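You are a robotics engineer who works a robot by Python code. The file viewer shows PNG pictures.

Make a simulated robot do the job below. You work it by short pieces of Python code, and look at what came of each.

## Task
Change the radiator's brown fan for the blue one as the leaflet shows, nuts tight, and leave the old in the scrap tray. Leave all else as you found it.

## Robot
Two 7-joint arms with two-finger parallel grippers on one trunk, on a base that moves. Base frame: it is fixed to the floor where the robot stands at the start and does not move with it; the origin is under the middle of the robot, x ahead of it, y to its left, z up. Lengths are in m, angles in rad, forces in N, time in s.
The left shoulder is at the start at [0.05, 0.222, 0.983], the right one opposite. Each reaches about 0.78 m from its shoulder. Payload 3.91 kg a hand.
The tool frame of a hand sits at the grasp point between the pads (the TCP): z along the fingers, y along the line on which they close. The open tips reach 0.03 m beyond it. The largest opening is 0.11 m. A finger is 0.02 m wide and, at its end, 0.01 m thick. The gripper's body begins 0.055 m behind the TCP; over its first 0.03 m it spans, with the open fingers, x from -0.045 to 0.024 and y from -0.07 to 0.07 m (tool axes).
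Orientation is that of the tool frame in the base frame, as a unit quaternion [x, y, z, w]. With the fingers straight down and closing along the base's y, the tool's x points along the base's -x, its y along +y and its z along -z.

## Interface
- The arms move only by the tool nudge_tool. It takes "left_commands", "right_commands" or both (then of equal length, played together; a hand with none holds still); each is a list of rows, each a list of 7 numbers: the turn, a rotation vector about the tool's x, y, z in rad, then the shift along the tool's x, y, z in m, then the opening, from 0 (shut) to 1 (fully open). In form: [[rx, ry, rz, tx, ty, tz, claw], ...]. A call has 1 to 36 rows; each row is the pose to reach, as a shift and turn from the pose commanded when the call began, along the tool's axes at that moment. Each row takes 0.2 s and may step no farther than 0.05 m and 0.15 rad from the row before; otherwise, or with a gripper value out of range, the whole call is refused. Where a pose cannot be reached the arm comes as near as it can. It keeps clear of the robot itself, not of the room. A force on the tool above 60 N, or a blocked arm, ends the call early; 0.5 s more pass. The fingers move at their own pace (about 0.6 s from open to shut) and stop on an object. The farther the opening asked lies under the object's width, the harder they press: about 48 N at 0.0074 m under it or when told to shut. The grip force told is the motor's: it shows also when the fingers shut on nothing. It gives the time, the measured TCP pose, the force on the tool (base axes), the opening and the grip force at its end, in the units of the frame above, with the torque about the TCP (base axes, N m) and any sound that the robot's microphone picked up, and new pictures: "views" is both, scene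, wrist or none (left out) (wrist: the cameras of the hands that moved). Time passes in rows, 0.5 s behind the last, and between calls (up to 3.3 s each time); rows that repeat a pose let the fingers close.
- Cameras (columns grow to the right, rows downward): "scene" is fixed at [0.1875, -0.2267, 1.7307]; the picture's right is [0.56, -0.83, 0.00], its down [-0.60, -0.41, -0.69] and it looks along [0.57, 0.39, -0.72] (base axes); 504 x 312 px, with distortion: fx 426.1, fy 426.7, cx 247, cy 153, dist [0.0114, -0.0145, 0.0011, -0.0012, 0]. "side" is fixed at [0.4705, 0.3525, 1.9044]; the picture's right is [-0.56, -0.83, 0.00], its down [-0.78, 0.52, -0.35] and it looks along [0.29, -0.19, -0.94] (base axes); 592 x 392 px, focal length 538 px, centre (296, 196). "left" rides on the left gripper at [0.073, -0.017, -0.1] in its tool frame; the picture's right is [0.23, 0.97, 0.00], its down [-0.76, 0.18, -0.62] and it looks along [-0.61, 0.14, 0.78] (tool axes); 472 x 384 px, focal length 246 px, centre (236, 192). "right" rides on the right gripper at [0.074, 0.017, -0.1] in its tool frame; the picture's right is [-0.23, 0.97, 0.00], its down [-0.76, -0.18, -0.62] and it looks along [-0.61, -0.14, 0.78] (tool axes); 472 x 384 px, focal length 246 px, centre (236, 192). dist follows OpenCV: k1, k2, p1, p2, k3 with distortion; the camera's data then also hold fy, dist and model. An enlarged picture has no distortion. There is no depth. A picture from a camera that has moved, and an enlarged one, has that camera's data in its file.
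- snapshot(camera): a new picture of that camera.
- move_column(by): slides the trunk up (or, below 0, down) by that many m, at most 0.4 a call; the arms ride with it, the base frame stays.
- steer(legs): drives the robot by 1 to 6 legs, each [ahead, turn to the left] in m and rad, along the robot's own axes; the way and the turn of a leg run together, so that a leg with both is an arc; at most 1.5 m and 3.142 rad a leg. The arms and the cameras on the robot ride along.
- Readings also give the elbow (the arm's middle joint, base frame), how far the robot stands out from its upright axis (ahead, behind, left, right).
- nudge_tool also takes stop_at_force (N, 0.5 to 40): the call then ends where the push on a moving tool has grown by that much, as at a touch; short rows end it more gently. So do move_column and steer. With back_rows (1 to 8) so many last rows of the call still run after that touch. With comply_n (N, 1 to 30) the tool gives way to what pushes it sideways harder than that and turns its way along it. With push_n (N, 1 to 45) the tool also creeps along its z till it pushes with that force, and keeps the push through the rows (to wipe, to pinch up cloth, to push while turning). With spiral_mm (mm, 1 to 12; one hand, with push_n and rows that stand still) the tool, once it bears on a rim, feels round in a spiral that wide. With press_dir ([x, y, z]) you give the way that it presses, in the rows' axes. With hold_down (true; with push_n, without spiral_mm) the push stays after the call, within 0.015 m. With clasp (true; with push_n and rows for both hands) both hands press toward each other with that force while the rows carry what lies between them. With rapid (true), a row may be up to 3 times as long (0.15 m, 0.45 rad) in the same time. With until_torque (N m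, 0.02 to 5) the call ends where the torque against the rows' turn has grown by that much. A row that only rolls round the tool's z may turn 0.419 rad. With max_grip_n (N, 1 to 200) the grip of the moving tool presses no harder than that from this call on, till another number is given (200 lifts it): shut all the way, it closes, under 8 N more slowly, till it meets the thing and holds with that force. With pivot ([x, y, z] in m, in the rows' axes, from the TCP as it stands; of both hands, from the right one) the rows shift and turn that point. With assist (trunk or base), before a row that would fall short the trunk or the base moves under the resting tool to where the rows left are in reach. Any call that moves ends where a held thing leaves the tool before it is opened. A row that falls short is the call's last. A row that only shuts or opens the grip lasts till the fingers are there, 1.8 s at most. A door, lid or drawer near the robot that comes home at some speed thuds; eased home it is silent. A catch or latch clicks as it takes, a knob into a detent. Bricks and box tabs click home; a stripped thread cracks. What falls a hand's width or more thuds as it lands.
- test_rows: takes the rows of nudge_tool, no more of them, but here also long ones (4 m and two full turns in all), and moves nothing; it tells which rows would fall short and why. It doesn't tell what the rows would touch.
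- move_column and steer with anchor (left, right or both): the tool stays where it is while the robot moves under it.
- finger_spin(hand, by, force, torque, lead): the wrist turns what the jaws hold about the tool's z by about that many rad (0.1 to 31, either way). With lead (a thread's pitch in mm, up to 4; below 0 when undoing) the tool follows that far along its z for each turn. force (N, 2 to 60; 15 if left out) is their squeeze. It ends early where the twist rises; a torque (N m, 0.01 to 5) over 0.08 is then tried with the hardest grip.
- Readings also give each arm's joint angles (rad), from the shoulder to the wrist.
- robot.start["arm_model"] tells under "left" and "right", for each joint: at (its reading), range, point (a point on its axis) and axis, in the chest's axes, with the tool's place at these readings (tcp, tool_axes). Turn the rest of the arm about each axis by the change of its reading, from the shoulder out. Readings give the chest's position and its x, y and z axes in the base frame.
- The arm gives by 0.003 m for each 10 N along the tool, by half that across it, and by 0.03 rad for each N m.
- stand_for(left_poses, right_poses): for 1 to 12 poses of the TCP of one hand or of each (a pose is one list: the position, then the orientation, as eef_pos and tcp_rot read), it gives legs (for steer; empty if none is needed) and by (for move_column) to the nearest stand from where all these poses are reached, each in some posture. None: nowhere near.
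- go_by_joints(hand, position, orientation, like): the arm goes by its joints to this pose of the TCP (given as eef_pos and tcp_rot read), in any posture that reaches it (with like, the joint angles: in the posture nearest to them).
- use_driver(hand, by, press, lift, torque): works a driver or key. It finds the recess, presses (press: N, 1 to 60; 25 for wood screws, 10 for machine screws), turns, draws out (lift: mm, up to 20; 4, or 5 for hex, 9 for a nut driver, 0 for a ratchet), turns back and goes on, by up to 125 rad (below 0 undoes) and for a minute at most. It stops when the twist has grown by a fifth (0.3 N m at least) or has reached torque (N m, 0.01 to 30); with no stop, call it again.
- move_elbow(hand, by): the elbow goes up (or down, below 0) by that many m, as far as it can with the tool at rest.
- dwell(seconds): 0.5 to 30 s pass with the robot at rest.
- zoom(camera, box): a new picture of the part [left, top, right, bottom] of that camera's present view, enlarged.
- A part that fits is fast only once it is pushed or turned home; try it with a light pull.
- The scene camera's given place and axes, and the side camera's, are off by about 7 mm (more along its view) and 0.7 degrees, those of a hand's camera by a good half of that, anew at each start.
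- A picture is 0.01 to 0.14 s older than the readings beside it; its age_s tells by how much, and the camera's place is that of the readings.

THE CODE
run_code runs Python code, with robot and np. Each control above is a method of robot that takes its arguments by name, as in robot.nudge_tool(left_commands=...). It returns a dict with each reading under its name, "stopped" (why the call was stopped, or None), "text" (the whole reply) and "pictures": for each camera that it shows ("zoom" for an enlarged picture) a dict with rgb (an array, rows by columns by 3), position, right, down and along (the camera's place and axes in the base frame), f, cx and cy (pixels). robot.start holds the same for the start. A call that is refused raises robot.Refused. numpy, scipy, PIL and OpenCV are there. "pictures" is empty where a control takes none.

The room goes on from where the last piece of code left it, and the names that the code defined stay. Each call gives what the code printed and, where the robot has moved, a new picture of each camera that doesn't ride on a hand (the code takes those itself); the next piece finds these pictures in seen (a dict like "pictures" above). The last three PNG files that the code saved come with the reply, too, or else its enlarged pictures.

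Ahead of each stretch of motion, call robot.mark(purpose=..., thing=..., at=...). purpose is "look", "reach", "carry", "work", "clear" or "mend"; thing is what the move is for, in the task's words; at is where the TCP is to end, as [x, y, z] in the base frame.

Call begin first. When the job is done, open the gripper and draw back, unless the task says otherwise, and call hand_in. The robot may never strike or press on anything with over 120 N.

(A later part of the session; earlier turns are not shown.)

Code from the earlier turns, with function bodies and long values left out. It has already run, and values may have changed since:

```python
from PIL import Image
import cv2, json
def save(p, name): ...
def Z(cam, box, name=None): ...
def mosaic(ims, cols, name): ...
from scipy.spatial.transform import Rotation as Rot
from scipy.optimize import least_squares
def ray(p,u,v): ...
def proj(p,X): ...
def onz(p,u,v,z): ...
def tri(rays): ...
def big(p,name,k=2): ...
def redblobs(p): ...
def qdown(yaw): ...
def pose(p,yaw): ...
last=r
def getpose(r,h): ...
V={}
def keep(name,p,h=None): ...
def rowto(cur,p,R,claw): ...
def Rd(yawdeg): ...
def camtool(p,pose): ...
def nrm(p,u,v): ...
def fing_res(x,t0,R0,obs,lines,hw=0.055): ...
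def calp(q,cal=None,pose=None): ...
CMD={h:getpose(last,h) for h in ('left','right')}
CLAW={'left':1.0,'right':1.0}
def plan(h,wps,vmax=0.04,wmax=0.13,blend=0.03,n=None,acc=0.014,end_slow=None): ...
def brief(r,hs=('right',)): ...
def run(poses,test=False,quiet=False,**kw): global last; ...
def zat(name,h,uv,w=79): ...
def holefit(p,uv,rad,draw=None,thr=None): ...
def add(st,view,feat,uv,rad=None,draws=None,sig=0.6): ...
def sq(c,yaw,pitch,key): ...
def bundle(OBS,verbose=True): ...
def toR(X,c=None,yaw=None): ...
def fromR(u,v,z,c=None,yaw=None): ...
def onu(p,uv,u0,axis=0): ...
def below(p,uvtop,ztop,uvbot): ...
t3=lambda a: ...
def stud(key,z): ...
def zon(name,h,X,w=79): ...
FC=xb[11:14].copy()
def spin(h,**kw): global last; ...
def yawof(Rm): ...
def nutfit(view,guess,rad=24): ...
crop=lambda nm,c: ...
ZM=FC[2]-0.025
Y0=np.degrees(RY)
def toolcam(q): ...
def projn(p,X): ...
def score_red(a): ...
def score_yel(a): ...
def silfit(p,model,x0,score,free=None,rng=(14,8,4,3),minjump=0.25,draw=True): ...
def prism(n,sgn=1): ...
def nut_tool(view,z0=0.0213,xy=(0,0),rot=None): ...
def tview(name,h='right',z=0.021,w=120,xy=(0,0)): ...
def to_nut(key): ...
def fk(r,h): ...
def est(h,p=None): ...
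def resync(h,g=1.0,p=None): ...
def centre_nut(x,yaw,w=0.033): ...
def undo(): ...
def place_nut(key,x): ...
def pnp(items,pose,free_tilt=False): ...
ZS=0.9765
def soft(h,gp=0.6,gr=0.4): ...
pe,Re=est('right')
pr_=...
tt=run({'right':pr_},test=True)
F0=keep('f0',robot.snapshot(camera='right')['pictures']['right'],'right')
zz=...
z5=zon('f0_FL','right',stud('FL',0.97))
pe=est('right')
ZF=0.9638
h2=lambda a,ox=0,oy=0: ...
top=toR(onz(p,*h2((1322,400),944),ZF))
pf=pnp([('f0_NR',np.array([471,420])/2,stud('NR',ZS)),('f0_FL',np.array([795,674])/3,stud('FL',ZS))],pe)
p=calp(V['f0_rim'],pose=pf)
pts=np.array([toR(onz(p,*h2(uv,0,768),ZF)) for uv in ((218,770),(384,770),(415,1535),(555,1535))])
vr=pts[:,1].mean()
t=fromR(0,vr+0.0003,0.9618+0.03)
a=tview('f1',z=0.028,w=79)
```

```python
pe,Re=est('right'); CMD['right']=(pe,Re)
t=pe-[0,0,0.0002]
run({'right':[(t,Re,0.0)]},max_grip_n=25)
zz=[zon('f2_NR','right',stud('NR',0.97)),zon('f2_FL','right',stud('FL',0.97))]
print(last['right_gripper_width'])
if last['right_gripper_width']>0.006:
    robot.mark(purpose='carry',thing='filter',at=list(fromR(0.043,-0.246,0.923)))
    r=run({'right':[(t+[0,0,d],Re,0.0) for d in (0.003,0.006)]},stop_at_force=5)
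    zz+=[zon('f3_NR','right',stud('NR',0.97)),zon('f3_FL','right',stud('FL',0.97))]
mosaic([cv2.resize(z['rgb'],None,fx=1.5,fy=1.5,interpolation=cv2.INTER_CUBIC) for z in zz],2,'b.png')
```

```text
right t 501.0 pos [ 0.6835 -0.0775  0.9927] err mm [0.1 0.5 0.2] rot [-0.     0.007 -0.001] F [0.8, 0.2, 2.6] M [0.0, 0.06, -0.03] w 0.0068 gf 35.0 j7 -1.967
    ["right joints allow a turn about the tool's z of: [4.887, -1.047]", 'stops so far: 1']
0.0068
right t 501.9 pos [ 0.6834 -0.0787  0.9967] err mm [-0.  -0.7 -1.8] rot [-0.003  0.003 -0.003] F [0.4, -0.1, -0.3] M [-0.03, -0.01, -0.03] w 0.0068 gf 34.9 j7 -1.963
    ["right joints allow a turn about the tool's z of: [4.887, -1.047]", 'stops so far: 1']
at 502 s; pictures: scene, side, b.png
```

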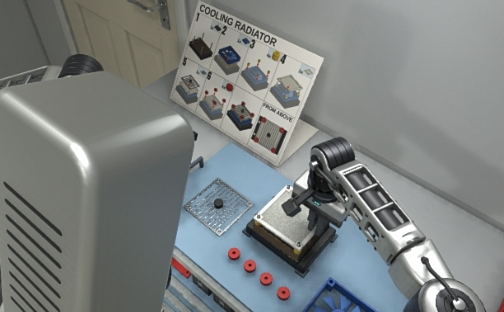

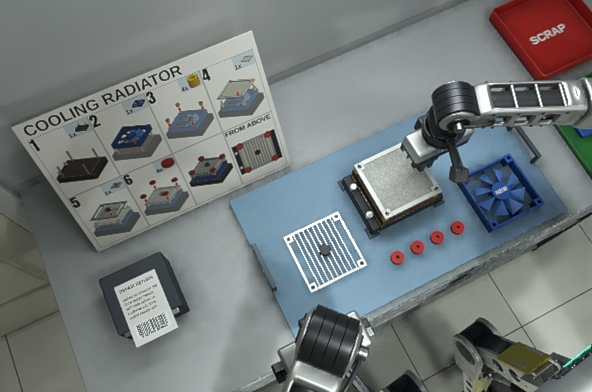

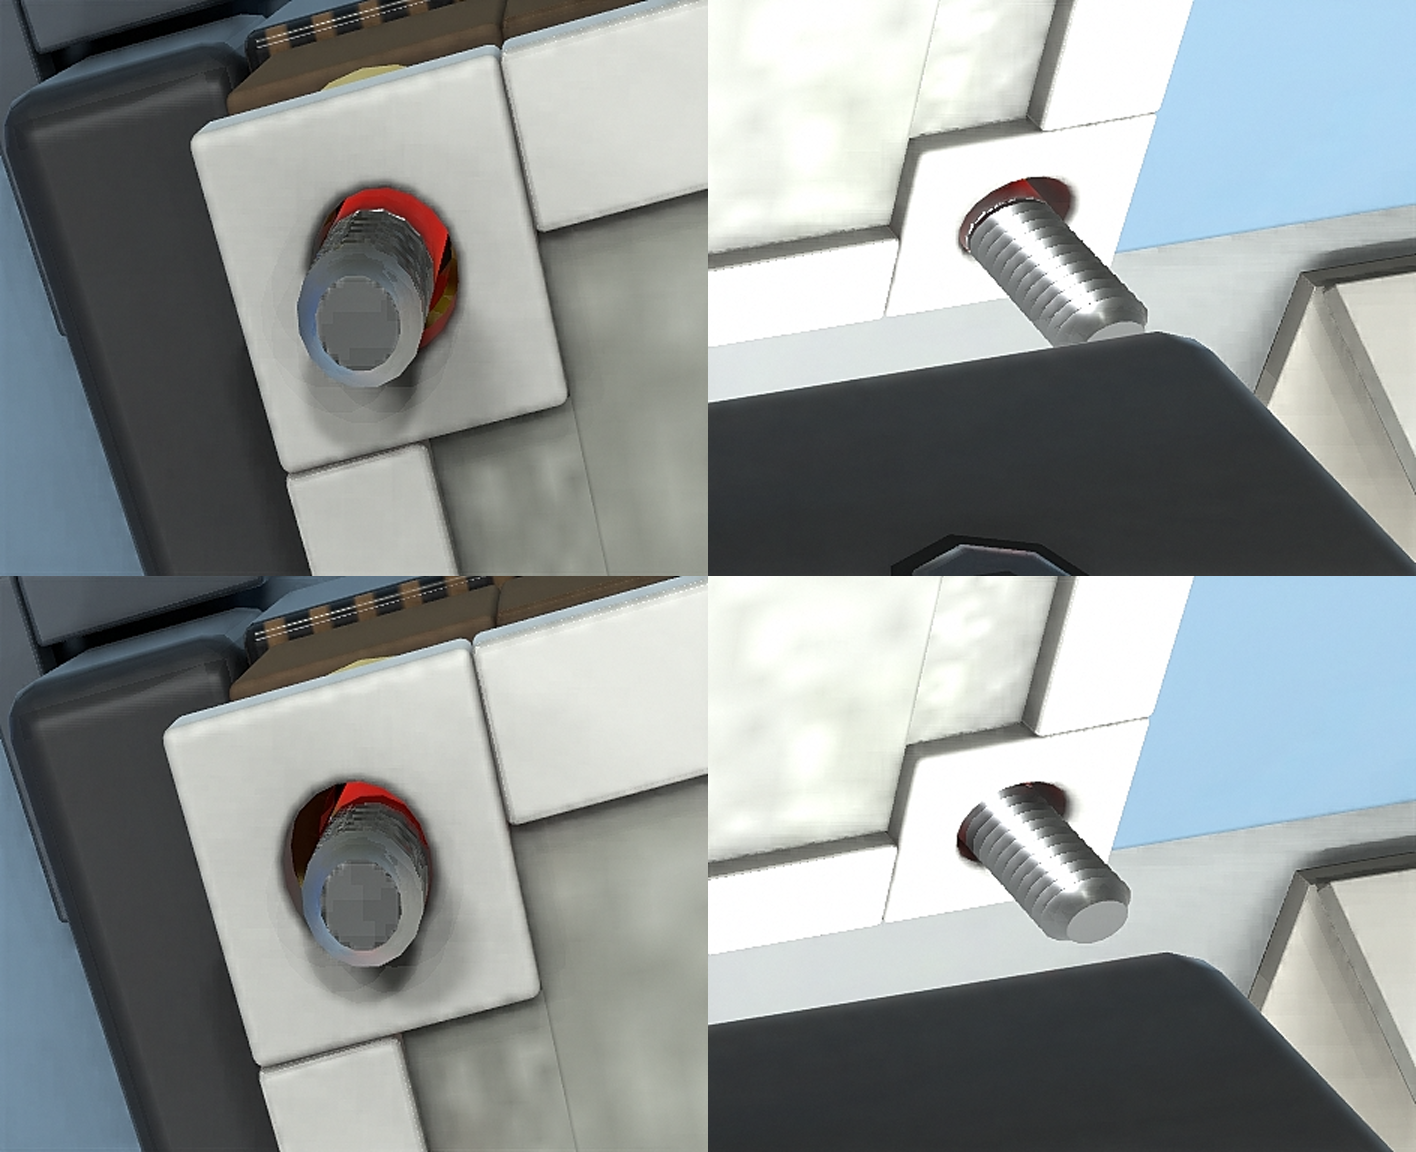

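```python
def native(v,uv): 
    p=V[v]; return np.array([(uv[0]-p['cx'])/p['f']*245.7+236,(uv[1]-p['cy'])/p['f']*245.7+192])
print(native('f2_FL',((1157-708)/1.5,113/1.5)),native('f3_FL',((1150-708)/1.5,(716-576)/1.5)))
print(native('f2_NR',(289/1.5,473/1.5)),native('f3_NR',(260/1.5,(1066-576)/1.5)))
r=run({'right':[(t+[0,0,d],Re,0.0) for d in (0.011,0.016,0.021,0.026)]},stop_at_force=5)
F4=keep('f4',robot.snapshot(camera='right')['pictures']['right'],'right'); big(F4,'a.png',2)
def boxof(v):
    p=V[v]; s=245.7/p['f']; l=round(236-p['cx']*s); tp=round(192-p['cy']*s); return [l,tp,l+round(472*s),tp+round(384*s)]
zz=[keep('f4_NR',Z('right',boxof('f3_NR')),'right'),keep('f4_FL',Z('right',boxof('f3_FL')),'right')]
mosaic([cv2.resize(z['rgb'],None,fx=1.5,fy=1.5,interpolation=cv2.INTER_CUBIC) for z in zz],2,'b.png')
```

```text
[426.0921 173.4789] [424.307  171.4873]
[204.2464  71.6576] [204.0065  71.546 ]
right t 503.1 pos [ 0.6836 -0.0789  1.0187] err mm [ 0.2 -0.9  0.2] rot [-0.003  0.003 -0.003] F [0.6, -0.1, 0.2] M [-0.03, -0.01, -0.02] w 0.0068 gf 35.0 j7 -1.965
    ["right joints allow a turn about the tool's z of: [4.887, -1.047]", 'stops so far: 1']
at 503 s; pictures: scene, side, a.png, b.png
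```

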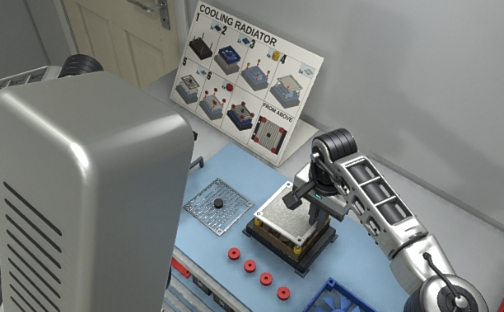

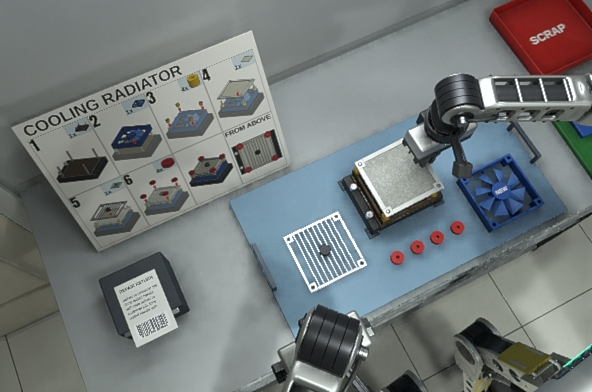

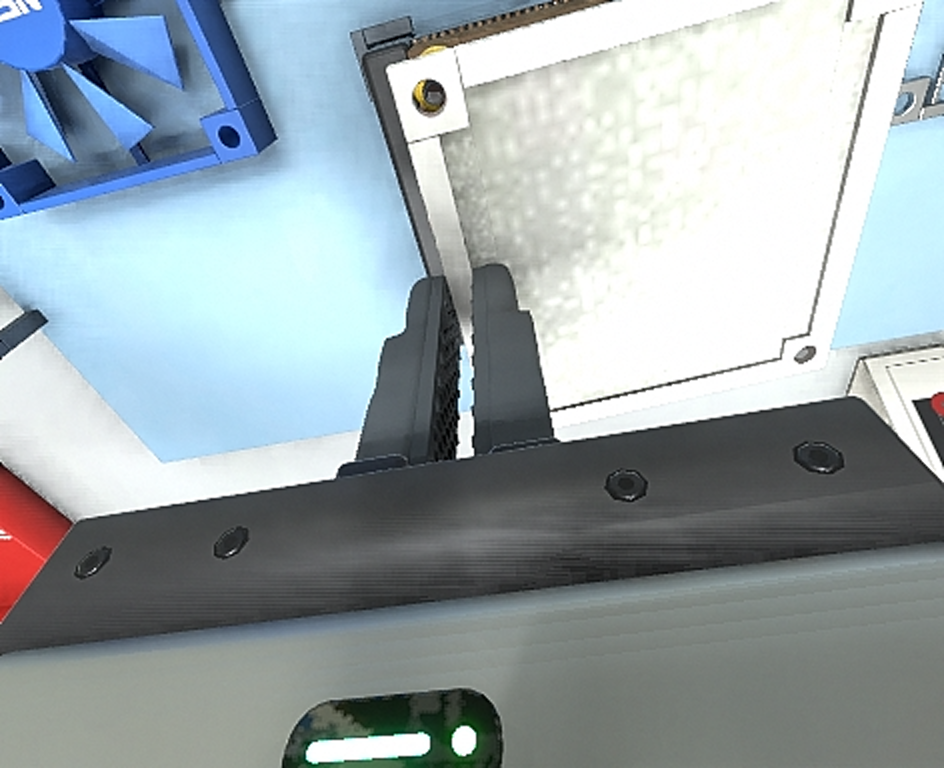

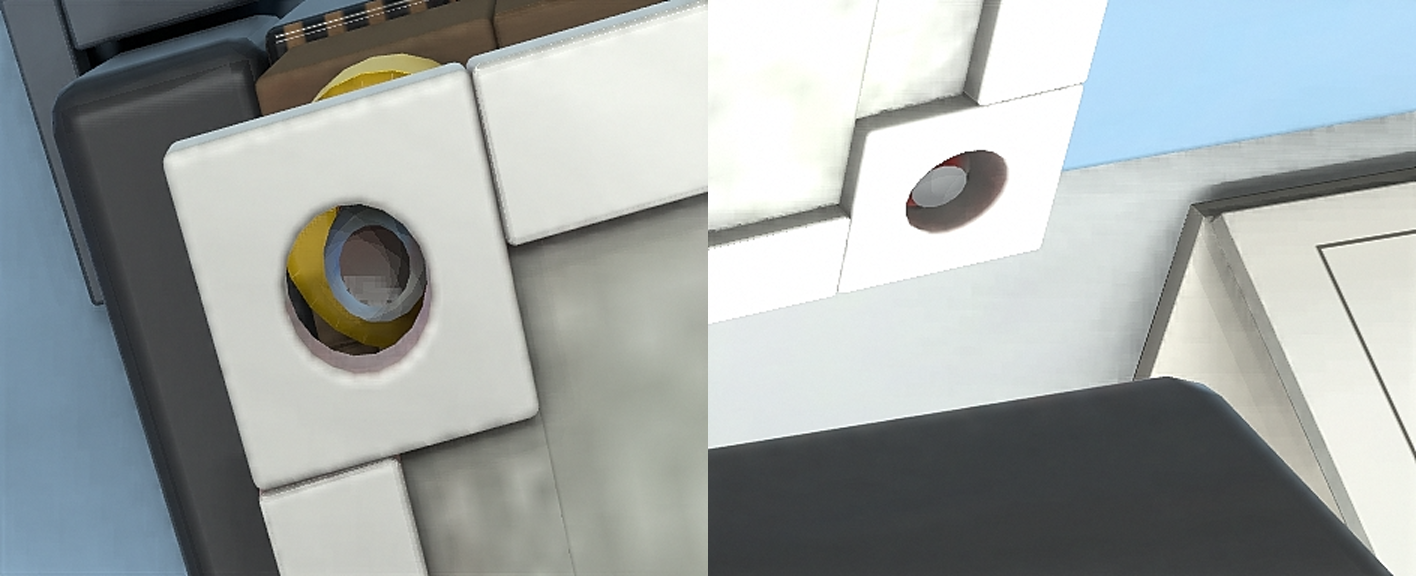

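```python
def fit_body(items,x0,prior=None):
    """items (view, uv, Xbody). Body pose in the tool frame."""
    def res(x):
        Rb=Rot.from_rotvec(x[3:])*Rot.from_quat([0,1,0,0]); out=[]
        for v,uv,X in items: out+=list(proj(toolcam(V[v]),x[:3]+Rb.apply(X))-uv)
        if prior is not None: out+=list((x-x0)/prior)
        return np.array(out)
    s=least_squares(res,x0,x_scale=0.001); print('body mm',np.round(s.x[:3]*1000,1),'deg',np.round(np.degrees(s.x[3:]),2),'res',np.round(s.fun,1)); return s.x
def filt_items(vn,vf,pn,pf_,k=1.5):
    Xn=[(-0.06,-0.06,0),(-0.06,-0.0445,0),(-0.0445,-0.0445,0),(-0.0445,-0.06,0)]
    Xf=[(0.0445,0.06,0),(0.06,0.0445,0),(0.0445,0.052,0)]
    return [(vn,np.array(u)/k,X) for u,X in zip(pn,Xn)]+[(vf,np.array(u)/k,X) for u,X in zip(pf_,Xf)]
x0=np.array([0,0.056,0.028,0,0,0])
fit_body(filt_items('f2_NR','f2_FL',[(190,142),(501,52),(568,403),(289,473)],[(1157-708,113),(885-708,316),(1043-708,130)]),x0)
fit_body(filt_items('f3_NR','f3_FL',[(162,736-576),(472,646-576),(541,996-576),(260,1066-576)],[(1150-708,716-576),(883-708,922-576),(1037-708,735-576)]),x0)
xf=fit_body(filt_items('f4_NR','f4_FL',[(162,155),(467,68),(540,415),(260,490)],[(1085-708,84),(838-708,294),(981-708,105)]),x0)
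```

```text
body mm [ 0.7 56.3 29.2] deg [0.57 0.5  0.1 ] res [ 0.9 -1.8 -1.3  1.5  1.8 -0.6 -1.4  0.8  1.  -0.5  2.3 -1.9 -3.   2.3]
body mm [ 0.8 56.3 30.2] deg [1.54 0.42 0.04] res [ 0.7 -1.7 -1.   1.1  0.9 -0.9 -0.7  1.4  0.6 -0.   2.3 -2.1 -2.6  2.2]
body mm [ 0.9 56.  34. ] deg [ 5.09  0.31 -0.01] res [ 0.   0.6  0.9  0.1  0.1 -1.3 -1.3  0.3  0.8 -0.4  2.3 -2.  -2.8  2.6]
at 503 s; pictures: none, as the robot has not moved
```

```python
c=CMD['right'][0]; dv=fromR(0,1,0)-fromR(0,0,0)
r=run({'right':[(c+dv*0.001+[0,0,d],Re,0.0) for d in (0.002,0.006,0.011)]},stop_at_force=5)
zz=[keep('f5_NR',Z('right',boxof('f3_NR')),'right'),keep('f5_FL',Z('right',boxof('f3_FL')),'right')]
mosaic([cv2.resize(z['rgb'],None,fx=1.5,fy=1.5,interpolation=cv2.INTER_CUBIC) for z in zz],2,'b.png')
a=Z('scene',[240,165,345,270]); big(a,'a.png',2)
```

```text
right t 504.1 pos [ 0.6829 -0.0772  1.029 ] err mm [-0.6 -0.2 -0.5] rot [-0.003  0.003 -0.001] F [0.4, 0.3, 0.2] M [-0.04, 0.01, -0.02] w 0.0068 gf 35.1 j7 -1.967
    ["right joints allow a turn about the tool's z of: [4.887, -1.047]", 'stops so far: 1']
at 504 s; pictures: scene, side, b.png, a.png
```

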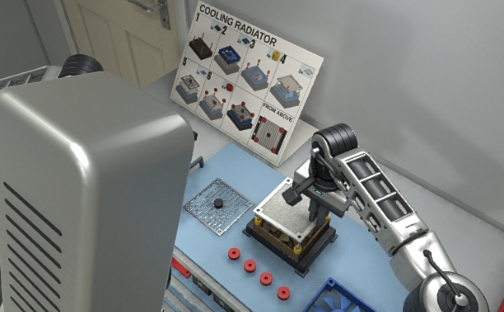

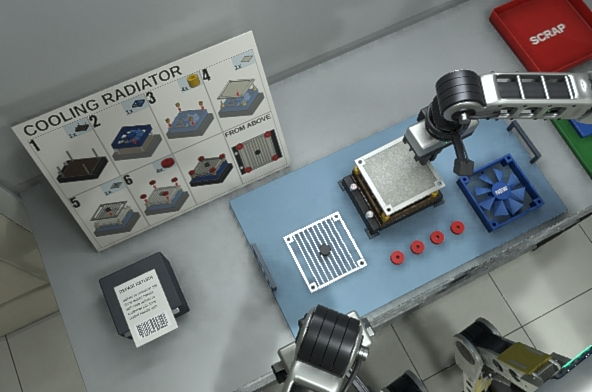

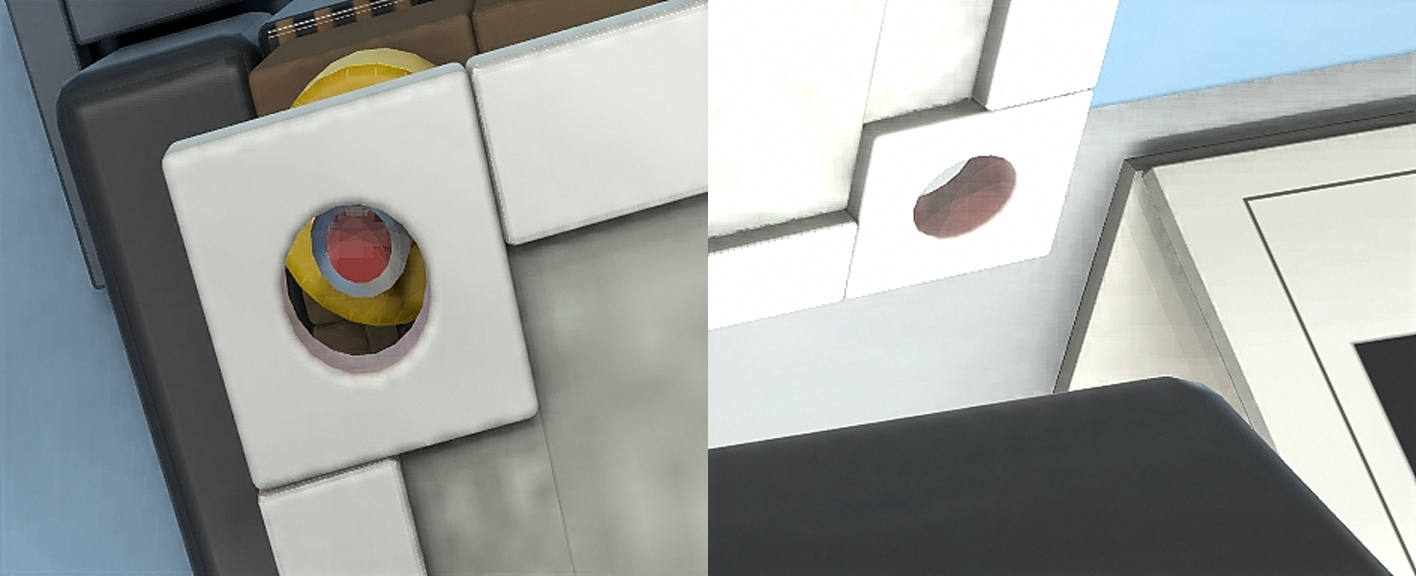

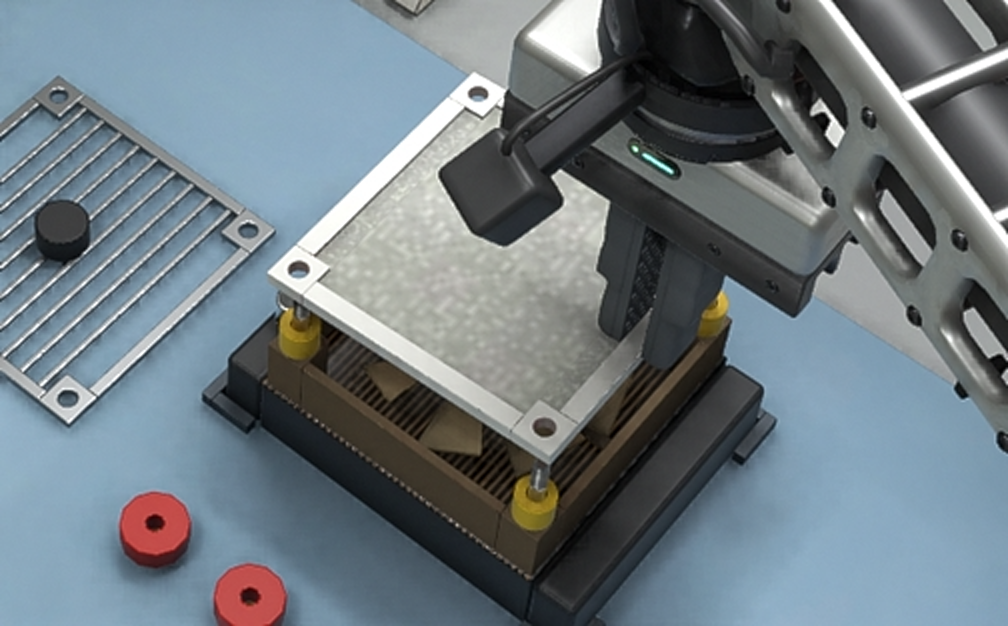

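```python
print('mat corner',toR(onz(calp(V['f0'],pose=pf),157/2,467/2,ZM)),'fan',toR(FC),'handle',toR(onz(calp(V['f0'],pose=pf),35/2,322/2,ZM)))
FS=(0.040,-0.185)
soft('right',0.6,0.3)
c=CMD['right'][0]; tf=fromR(FS[0],FS[1]-0.056,0.9235)
pr_=plan('right',[([c[0],c[1],1.045],None,0.0),([tf[0],tf[1],1.04],Rd(Y0),0.0),(tf+[0,0,0.016],Rd(Y0),0.0)],end_slow=0.006,acc=0.008,blend=0.02,vmax=0.028)
tt=run({'right':pr_},test=True); assert 'every row' in tt, tt
print(len(pr_))
run({'right':pr_})
F6=keep('f6',robot.snapshot(camera='right')['pictures']['right'],'right'); big(F6,'a.png',2)
```

```text
mat corner [ 0.1272 -0.2959  0.8898] fan [-0.0998 -0.1892  0.9148] handle [ 0.0137 -0.2894  0.8898]
15
right t 507.4 pos [ 0.6983 -0.2669  0.9394] err mm [-1.1 -0.3 -0.1] rot [-0.006  0.    -0.001] F [-0.2, 0.0, -0.4] M [0.0, 0.01, 0.01] w 0.0068 gf 35.0 j7 -2.356
    ["right joints allow a turn about the tool's z of: [5.411, -0.524]", 'stops so far: 1']
at 507 s; pictures: scene, side, a.png
```

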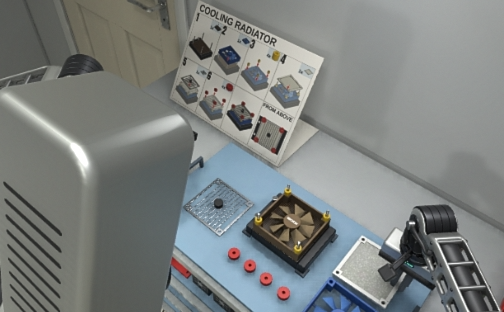

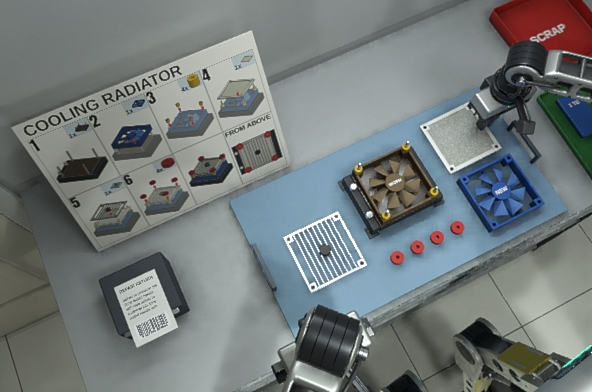

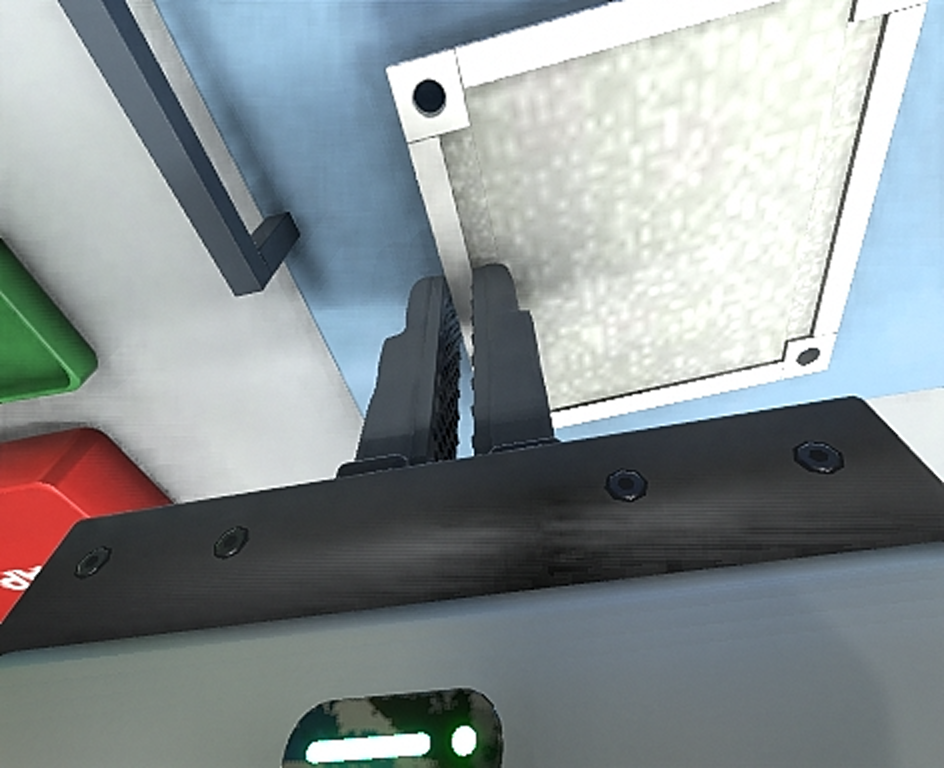

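```python
r=run({'right':[(tf+[0,0,d],Rd(Y0),0.0) for d in (0.011,0.006,0.003,0.001,-0.001,-0.003)]},stop_at_force=3)
pe,Re=est('right'); CMD['right']=(pe,Re); FP=(pe.copy(),Re); print(pe)
robot.mark(purpose='clear',thing='filter',at=list(pe+[0,0,0.05]))
run({'right':[(pe+[0,0,0.0005],Re,0.016/0.11)]})
zz=[keep('f7_NR',Z('right',boxof('f3_NR')),'right'),keep('f7_FL',Z('right',boxof('f3_FL')),'right')]
mosaic([cv2.resize(z['rgb'],None,fx=1.5,fy=1.5,interpolation=cv2.INTER_CUBIC) for z in zz],2,'c.png')
S2=Z('scene',[245,178,340,262]); big(S2,'a.png',2); D2=Z('side',[335,130,455,235]); big(D2,'b.png',2)
```

```text
right t 509.1 pos [ 0.6987 -0.2666  0.9262] err mm [0. 0. 0.] rot [0. 0. 0.] F [0.1, -0.8, -0.6] M [0.0, 0.06, 0.0] w 0.0068 gf 35.0 j7 -2.354
    ["right joints allow a turn about the tool's z of: [5.411, -0.524]", 'stops so far: 1', "stopped in row 6 (right hand): the force on the tool changed by as much as was asked; the commanded pose now lies on the row's line, as far along as the tool got"]
[ 0.6987 -0.267   0.9262]
right t 509.4 pos [ 0.6987 -0.2667  0.9262] err mm [-0.   0.3 -0.5] rot [-0.001  0.001 -0.001] F [0.5, -0.4, 0.3] M [0.03, 0.04, -0.03] w 0.0157 gf 0.1 j7 -2.354
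    ["right joints allow a turn about the tool's z of: [5.411, -0.524]", 'stops so far: 1']
at 509 s; pictures: scene, side, c.png, a.png, b.png
```

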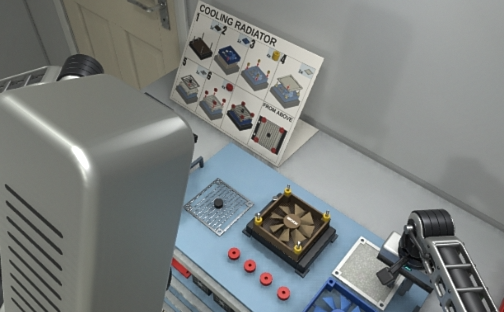

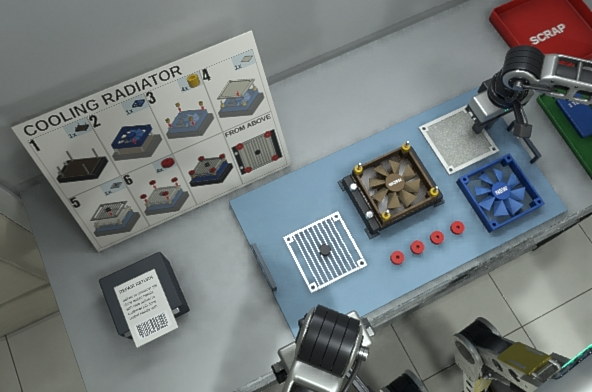

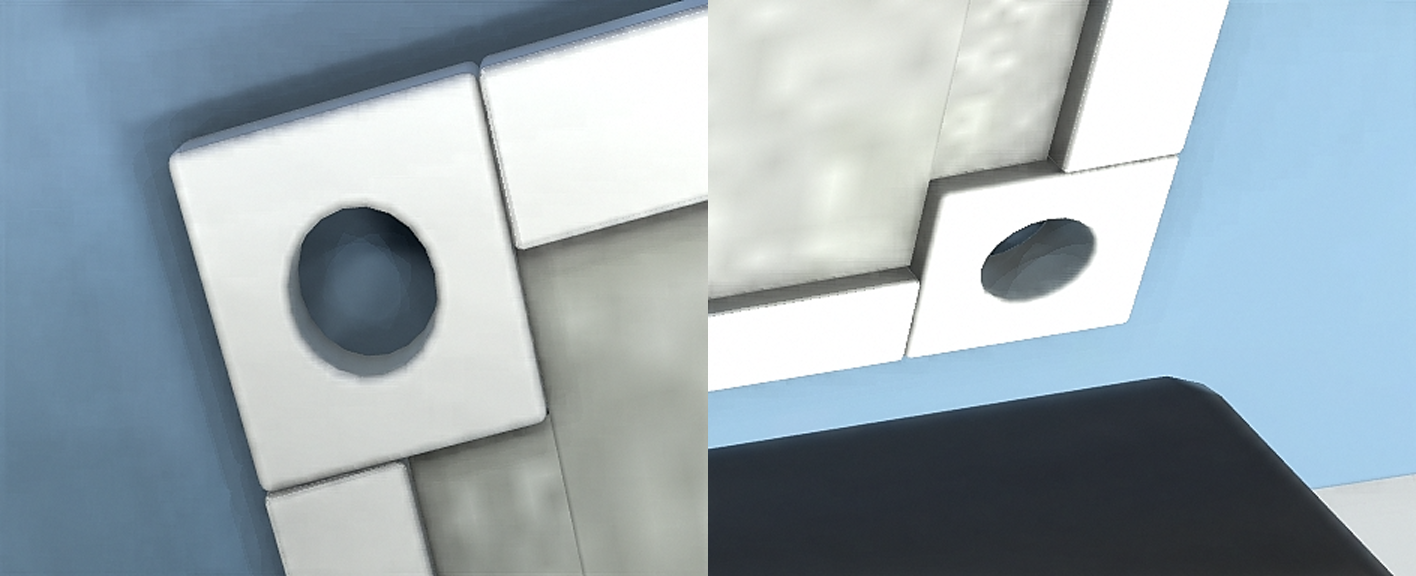

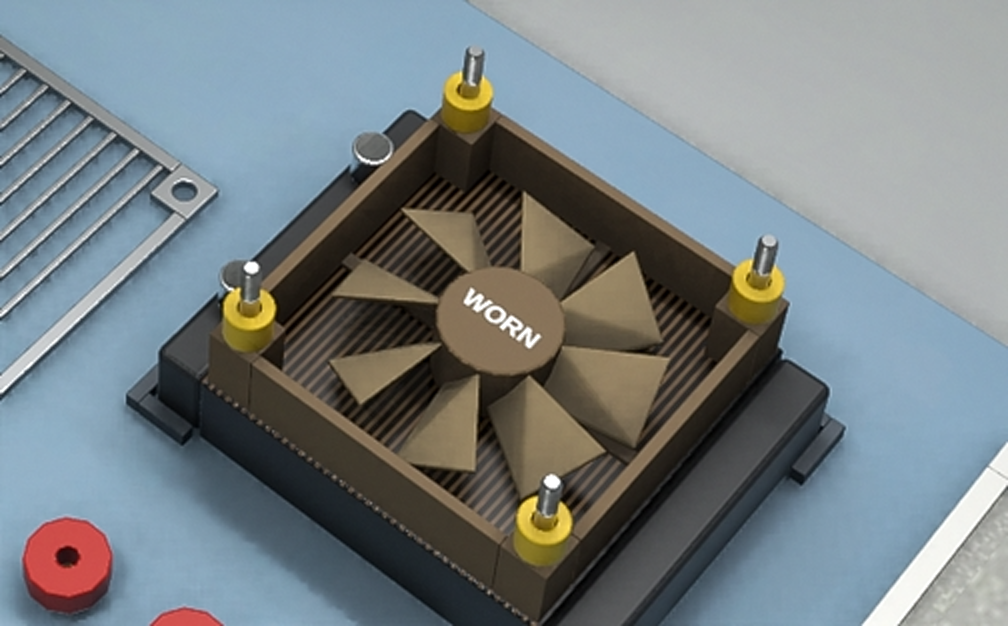

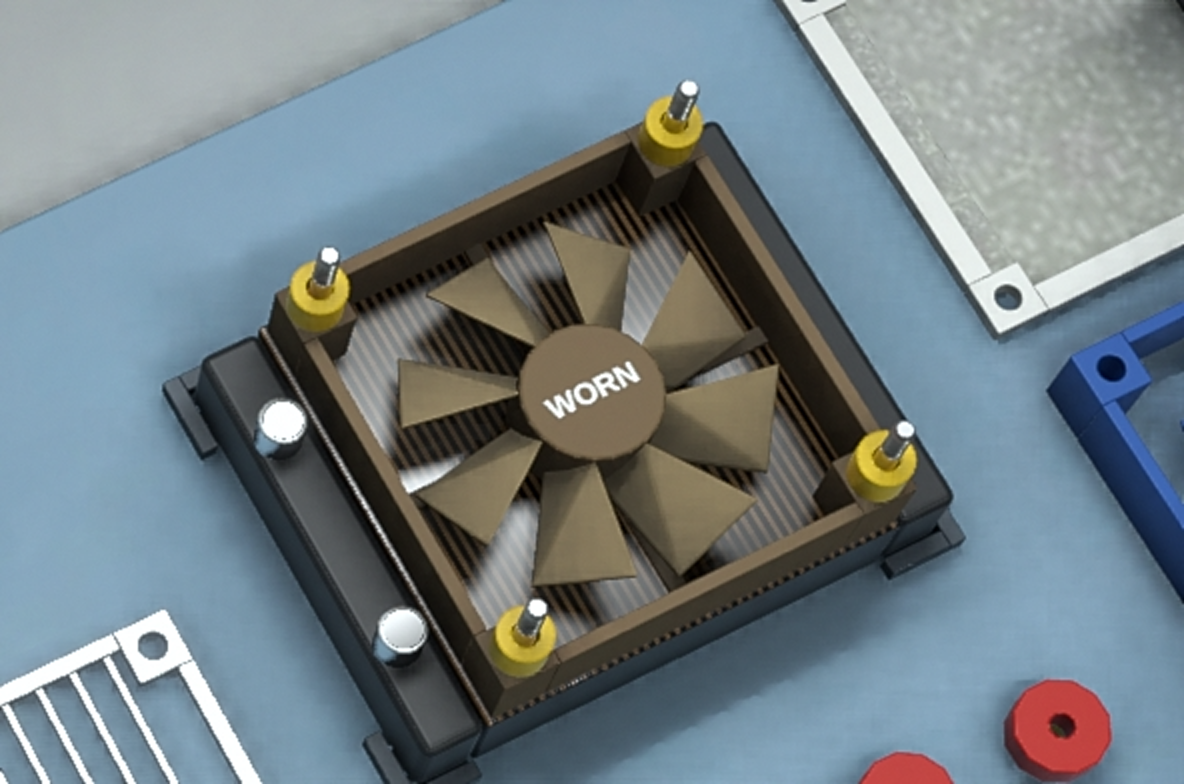

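```python
ZFT=0.9448; ZG=ZFT+0.003+0.03
def go(h,wps,**kw):
    runkw={k:kw.pop(k) for k in list(kw) if k in('max_grip_n','stop_at_force','quiet')}
    kw.setdefault('end_slow',0.008); kw.setdefault('blend',0.025)
    pr_=plan(h,wps,**kw); tt=run({h:pr_},test=True); assert 'every row' in tt, tt
    return run({h:pr_},**runkw)
def to_spacer(key,zc=1.045):
    c=CMD['right'][0]; t=stud(key,ZG)
    robot.mark(purpose='reach',thing='spacer',at=list(t))
    go('right',[([c[0],c[1],zc],None,max(0.022,CLAW['right']*0.11)),([t[0],t[1],1.05],Rd(Y0),0.030),(t,Rd(Y0),0.028)])
    return tview('s',z=0.024,w=100)
a=to_spacer('FR'); big(a,'a.png',2)
pe=est('right'); p=toolcam(a)
x,q,d=silfit(p,prism(24,1),[0,0,pe[0][2]-0.9578,0,0.0075,0.013],score_yel,free=[0,1,4,5],rng=(22,12,6,3,3)); print(x,q); Image.fromarray(cv2.resize(d,None,fx=2,fy=2)).save('b.png')
```

```text
right t 512.6 pos [ 0.7339 -0.0804  0.977 ] err mm [-1.   0.6 -0.8] rot [ 0.004  0.006 -0.003] F [-0.1, 0.3, 0.2] M [0.01, 0.0, -0.01] w 0.0286 gf 0.1 j7 -2.15
    ["right joints allow a turn about the tool's z of: [5.061, -0.698]", 'stops so far: 1']
[-0.0001 -0.0007  0.0193  0.      0.0073  0.0115] (53, 0.22)
at 513 s; pictures: scene, side, a.png, b.png
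```

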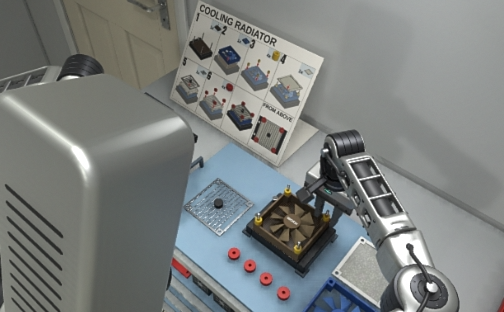

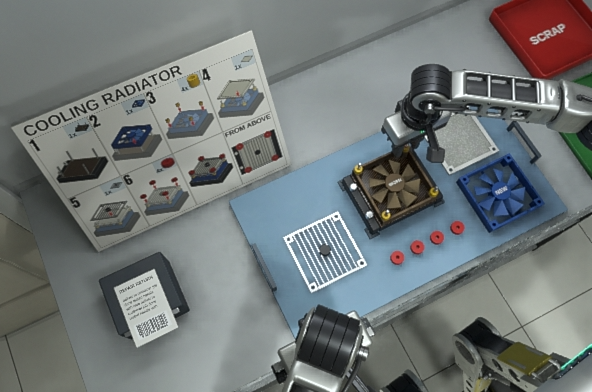

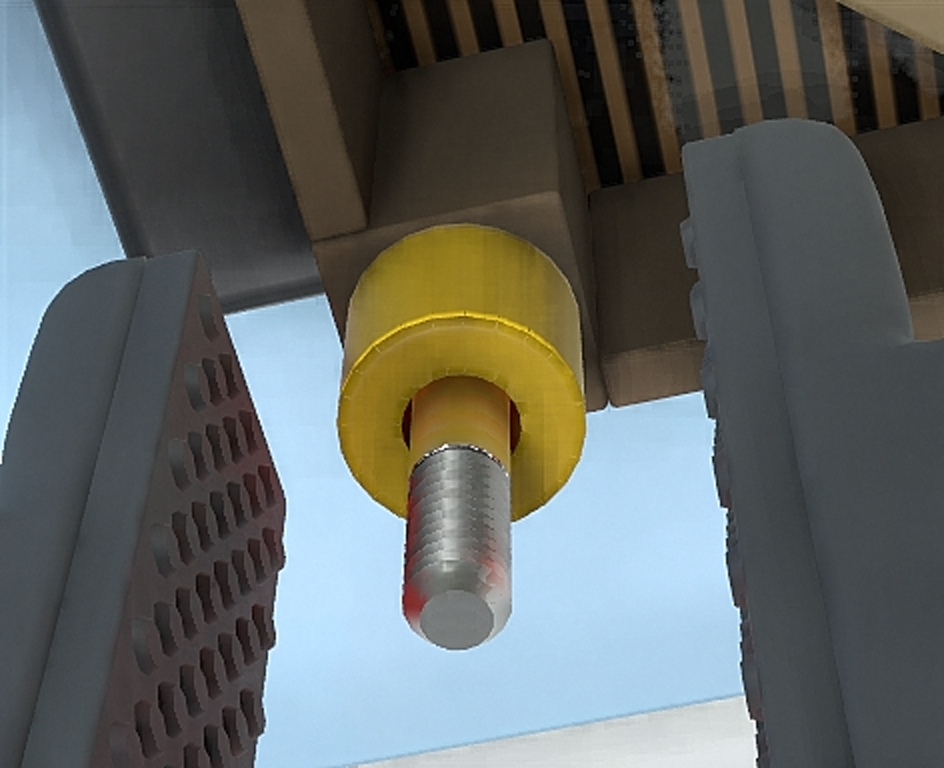

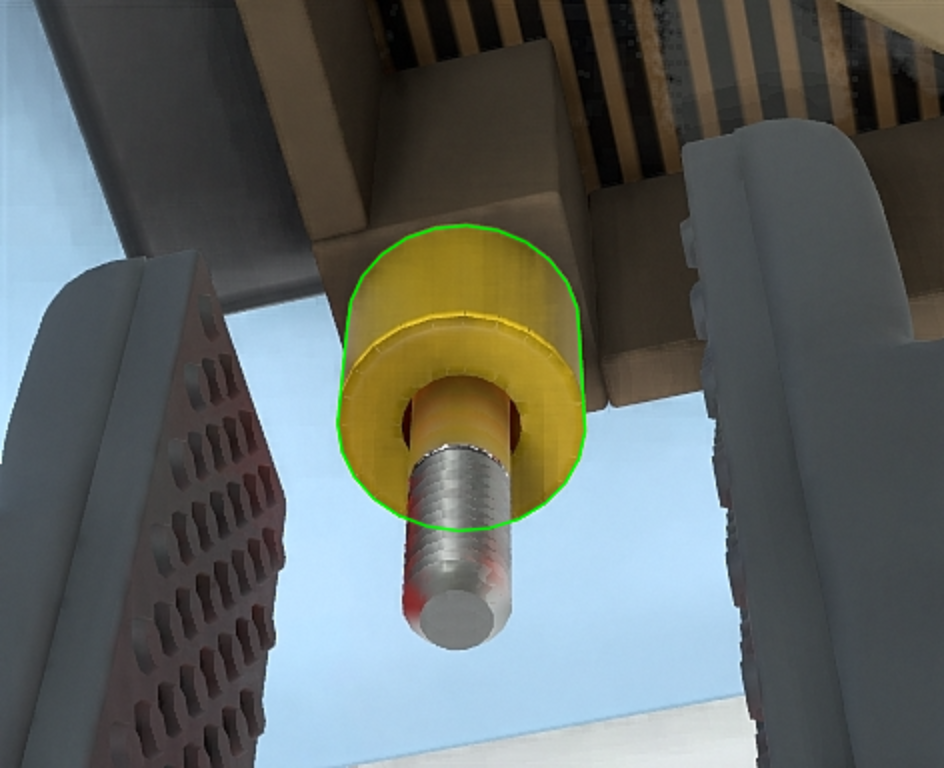

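```python
RS,HS=0.00735,0.0118
def sp_tool(view,z0=0.020,xy=(0,0),free=(0,1,2)):
    p=toolcam(V[view])
    x,q,d=silfit(p,prism(24,1),[xy[0],xy[1],z0,0,RS,HS],score_yel,free=list(free),rng=(22,12,6,3,3))
    print(view,'spacer in tool mm',np.round(x[:3]*1000,1),q); return x,d
SS={'NR':(-0.160,-0.0525),'FR':(-0.160,-0.0075),'FL':(-0.160,0.0375),'NL':(-0.160,0.0825)}
SPOS={}
def take_spacer(key,x):
    soft('right',0.5,0.3)
    c,Rc=CMD['right']
    off=np.array([x[0]+0.0003,x[1]+0.0004,0])
    if np.linalg.norm(off)>0.0007:
        c=c+Rc.apply(off); run({'right':[(c,Rc,0.022/0.11),(c,Rc,0.0)]},max_grip_n=15)
    else: run({'right':[(c,Rc,0.0)]},max_grip_n=15)
    assert 0.012<last['right_gripper_width']<0.016
    zt=est('right')[0][2]
    tgt=fromR(*SS[key],ZM+(0.5*(zt+c[2])-ZFT)+0.0004)
    robot.mark(purpose='carry',thing='spacer',at=list(tgt))
    go('right',[([c[0],c[1],c[2]+0.068],Rc,0.0),([tgt[0],tgt[1],1.04],Rd(Y0),0.0),(tgt+[0,0,0.004],Rd(Y0),0.0)],acc=0.009,end_slow=0.007)
    tview('s1',z=0.024,w=100); x1,d1=sp_tool('s1')
    run({'right':[(tgt+[0,0,dz],Rd(Y0),0.0) for dz in (0.001,-0.001,-0.003)]},stop_at_force=2.5)
    if last['stopped']: CMD['right']=(est('right')[0],Rd(Y0))
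    robot.mark(purpose='clear',thing='spacer',at=list(tgt))
    run({'right':[(CMD['right'][0],Rd(Y0),0.026/0.11)]})
    p0,R0=soft('right',0.5,0.3); tview('s2',z=0.024,w=100); x2,d2=sp_tool('s2'); SPOS[key]=p0+R0.apply(x2[:3]); print('spacer stands at',SPOS[key],toR(SPOS[key]))
    return [d1,d2]
x,d=sp_tool('s')
ds=take_spacer('FR',x); mosaic(ds,2,'a.png')
```

```text
s spacer in tool mm [-0.5 -0.8 19.9] (51, 0.23)
right t 514.0 pos [ 0.7352 -0.0818  0.9769] err mm [ 0.7 -1.3 -0.6] rot [ 0.004  0.004 -0.002] F [0.2, 0.3, 0.4] M [0.02, 0.0, -0.01] w 0.0141 gf 12.7 j7 -2.152
    ["right joints allow a turn about the tool's z of: [5.061, -0.698]", 'stops so far: 1', 'right_mean force: [-0.01, -0.34, 0.55]']
right t 517.3 pos [ 0.5302 -0.012   0.9268] err mm [ 0.7 -1.7  0.2] rot [ 0.     0.004 -0.001] F [0.3, 1.2, 0.1] M [0.01, 0.0, -0.01] w 0.0141 gf 12.5 j7 -1.384
    ["right joints allow a turn about the tool's z of: [4.538, -1.571]", 'stops so far: 1']
s1 spacer in tool mm [-0.2 -0.2 19.7] (52, 0.23)
right t 518.7 pos [ 0.5304 -0.0114  0.9229] err mm [0. 0. 0.] rot [0. 0. 0.] F [1.0, 0.2, 0.1] M [-0.01, -0.02, 0.01] w 0.0141 gf 12.4 j7 -1.382
    ["right joints allow a turn about the tool's z of: [4.538, -1.571]", 'stops so far: 1', "stopped in row 3 (right hand): the force on the tool changed by as much as was asked; the commanded pose now lies on the row's line, as far along as the tool got"]
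right t 519.2 pos [ 0.5304 -0.0114  0.9229] err mm [ 0.1 -0.3  0.3] rot [ 0.002  0.004 -0.003] F [0.4, 0.1, -0.1] M [0.0, 0.01, 0.03] w 0.0262 gf 0.0 j7 -1.382
    ["right joints allow a turn about the tool's z of: [4.538, -1.571]", 'stops so far: 1', 'right_mean force: [0.16, 0.15, 0.1]']
s2 spacer in tool mm [ 0.  -0.1 19.3] (72, 0.25)
spacer stands at [ 0.5302 -0.0112  0.9033] [-0.1592 -0.0082  0.9033]
at 519 s; pictures: scene, side, a.png
```

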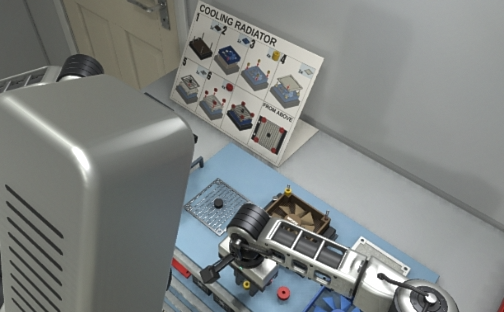

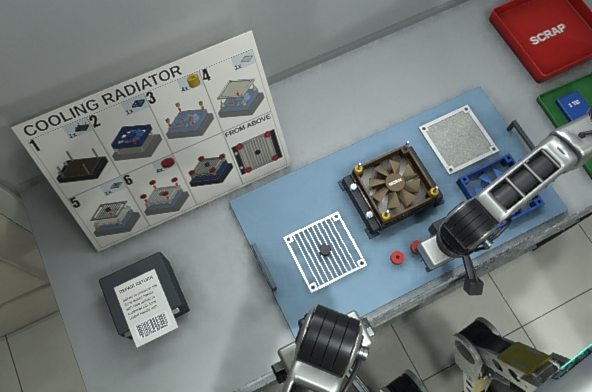

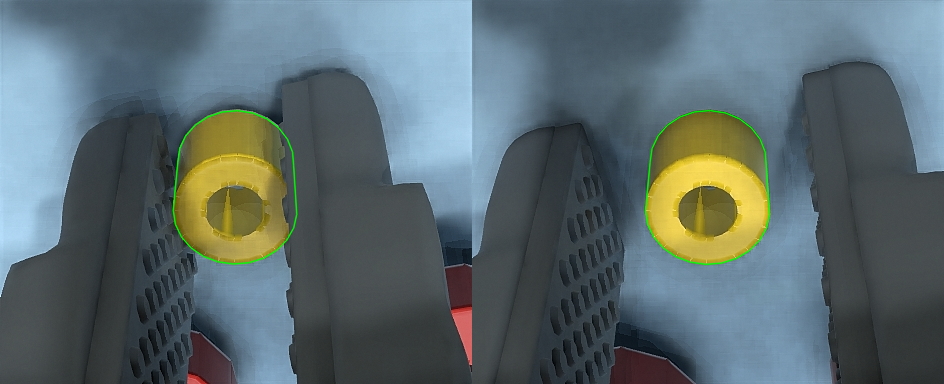

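```python
ds=[]
for key in ('FL','NL','NR'):
    to_spacer(key); x,d=sp_tool('s'); assert np.linalg.norm(x[:2])<0.004 and abs(x[2]-0.020)<0.003
    ds+=[d]+take_spacer(key,x)
mosaic(ds,3,'a.png')
```

```text
right t 522.8 pos [0.7466 0.0233 0.9771] err mm [-1.2  0.1 -0.7] rot [-0.004  0.002 -0.001] F [0.2, 0.0, 0.2] M [-0.02, -0.04, 0.03] w 0.03 gf 0.1 j7 -2.189
    ["right joints allow a turn about the tool's z of: [5.061, -0.698]", 'stops so far: 1']
s spacer in tool mm [-1.8  0.6 19.7] (49, 0.25)
right t 524.3 pos [0.7495 0.0231 0.9765] err mm [ 0.8 -1.1 -0.7] rot [-0.003  0.004 -0.001] F [-0.6, 0.8, 0.0] M [-0.02, 0.04, 0.0] w 0.0142 gf 13.8 j7 -2.201
    ["right joints allow a turn about the tool's z of: [5.236, -0.698]", 'stops so far: 1']
right t 527.8 pos [0.5354 0.0337 0.9254] err mm [ 0.4 -0.6 -0.7] rot [-0.004  0.004 -0.001] F [0.5, -0.1, 0.3] M [0.04, -0.01, 0.01] w 0.0141 gf 12.8 j7 -1.367
    ["right joints allow a turn about the tool's z of: [4.538, -1.571]", 'stops so far: 1']
s1 spacer in tool mm [ 0.2 -0.2 19.4] (56, 0.25)
right t 528.8 pos [0.5353 0.033  0.9232] err mm [0. 0. 0.] rot [0. 0. 0.] F [-0.3, 0.3, 0.0] M [0.03, 0.01, 0.0] w 0.0141 gf 13.0 j7 -1.367
    ["right joints allow a turn about the tool's z of: [4.538, -1.571]", 'stops so far: 1', "stopped in row 3 (right hand): the force on the tool changed by as much as was asked; the commanded pose now lies on the row's line, as far along as the tool got"]
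right t 529.4 pos [0.5359 0.0341 0.9219] err mm [ 1.3  0.6 -0.9] rot [-0.004  0.004 -0.001] F [-0.1, 0.4, 0.4] M [0.0, 0.01, 0.01] w 0.026 gf 0.1 j7 -1.368
    ["right joints allow a turn about the tool's z of: [4.538, -1.571]", 'stops so far: 1', 'right_mean force: [-0.5, 0.01, 0.29]']
s2 spacer in tool mm [ 0.9 -0.6 19.1] (71, 0.22)
spacer stands at [0.5347 0.0341 0.9028] [-0.1603  0.0372  0.9028]
right t 532.1 pos [0.6427 0.0365 0.9786] err mm [-0.8  0.5  0.8] rot [0.002 0.002 0.001] F [-0.3, -0.4, 0.4] M [0.01, 0.0, 0.0] w 0.0284 gf 0.1 j7 -1.744
    ["right joints allow a turn about the tool's z of: [4.712, -1.222]", 'stops so far: 1']
s spacer in tool mm [-0.5 -0.  20.3] (48, 0.27)
right t 533.5 pos [0.6424 0.0363 0.9784] err mm [-0.8 -0.1  0.5] rot [ 0.006 -0.003  0.001] F [0.1, -0.2, 0.2] M [-0.02, -0.05, 0.01] w 0.0142 gf 13.2 j7 -1.74
    ["right joints allow a turn about the tool's z of: [4.712, -1.222]", 'stops so far: 1', 'right_mean force: [0.17, -0.15, -0.03]']
right t 536.6 pos [0.5406 0.0774 0.9281] err mm [ 0.1 -1.6  0.4] rot [ 0.006 -0.     0.001] F [-1.0, 0.1, 0.3] M [0.01, 0.0, -0.02] w 0.0142 gf 12.7 j7 -1.381
    ["right joints allow a turn about the tool's z of: [4.538, -1.571]", 'stops so far: 1']
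s1 spacer in tool mm [-0.6 -0.2 20.1] (51, 0.23)
right t 538.0 pos [0.5415 0.0777 0.9229] err mm [0. 0. 0.] rot [0. 0. 0.] F [-1.0, 0.2, -0.1] M [-0.01, -0.01, -0.01] w 0.0142 gf 13.4 j7 -1.384
    ["right joints allow a turn about the tool's z of: [4.538, -1.571]", 'stops so far: 1', "stopped in row 3 (right hand): the force on the tool changed by as much as was asked; the commanded pose now lies on the row's line, as far along as the tool got"]
right t 538.5 pos [0.5415 0.0777 0.9229] err mm [ 0.2 -0.9  0.3] rot [ 0.006 -0.002  0.001] F [0.3, 0.8, -0.2] M [-0.02, -0.02, -0.01] w 0.0261 gf 0.0 j7 -1.384
    ["right joints allow a turn about the tool's z of: [4.538, -1.571]", 'stops so far: 1', 'right_mean force: [0.03, -0.12, -0.03]']
s2 spacer in tool mm [-0.4 -0.1 19.8] (69, 0.25)
spacer stands at [0.5417 0.0786 0.9028] [-0.1588  0.0822  0.9028]
right t 542.0 pos [ 0.6314 -0.0681  0.9768] err mm [ 0.7  0.1 -1. ] rot [-0.002 -0.002  0.003] F [-0.3, -0.1, 2.2] M [0.07, 0.03, -0.05] w 0.0299 gf 0.2 j7 -1.777
    ["right joints allow a turn about the tool's z of: [4.712, -1.222]", 'stops so far: 1']
s spacer in tool mm [-0.1 -0.5 19.1] (52, 0.3)
right t 543.6 pos [ 0.6313 -0.0678  0.9769] err mm [ 0.5  0.4 -0.7] rot [ 0.002 -0.003  0.002] F [-0.2, 0.3, 3.3] M [-0.04, 0.01, 0.0] w 0.0145 gf 13.2 j7 -1.777
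    ["right joints allow a turn about the tool's z of: [4.712, -1.222]", 'stops so far: 1', 'right_mean force: [0.18, -0.04, 3.08]']
right t 546.5 pos [ 0.5235 -0.0531  0.9275] err mm [-0.5  1.9  0.7] rot [ 0.002 -0.004  0.003] F [-0.3, 0.1, 0.0] M [0.0, -0.03, 0.04] w 0.0145 gf 13.5 j7 -1.417
    ["right joints allow a turn about the tool's z of: [4.538, -1.571]", 'stops so far: 1']
s1 spacer in tool mm [-0.1 -0.2 19.2] (54, 0.25)
right t 547.9 pos [ 0.5233 -0.0557  0.9221] err mm [0. 0. 0.] rot [0. 0. 0.] F [-0.5, -0.3, 0.0] M [0.01, -0.03, 0.01] w 0.0145 gf 13.0 j7 -1.419
    ["right joints allow a turn about the tool's z of: [4.538, -1.571]", 'stops so far: 1', "stopped in row 3 (right hand): the force on the tool changed by as much as was asked; the commanded pose now lies on the row's line, as far along as the tool got"]
right t 548.4 pos [ 0.5233 -0.0558  0.9221] err mm [-0.1 -0.5  0.5] rot [ 0.002 -0.006  0.003] F [-0.3, -0.4, 0.9] M [-0.03, -0.02, 0.0] w 0.0262 gf 0.2 j7 -1.419
    ["right joints allow a turn about the tool's z of: [4.538, -1.571]", 'stops so far: 1', 'right_mean force: [0.05, 0.03, 0.45]']
s2 spacer in tool mm [ 0.  -0.1 18.9] (70, 0.19)
spacer stands at [ 0.5235 -0.0554  0.9027] [-0.1605 -0.053   0.9027]
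at 548 s; pictures: scene, side, a.png
```

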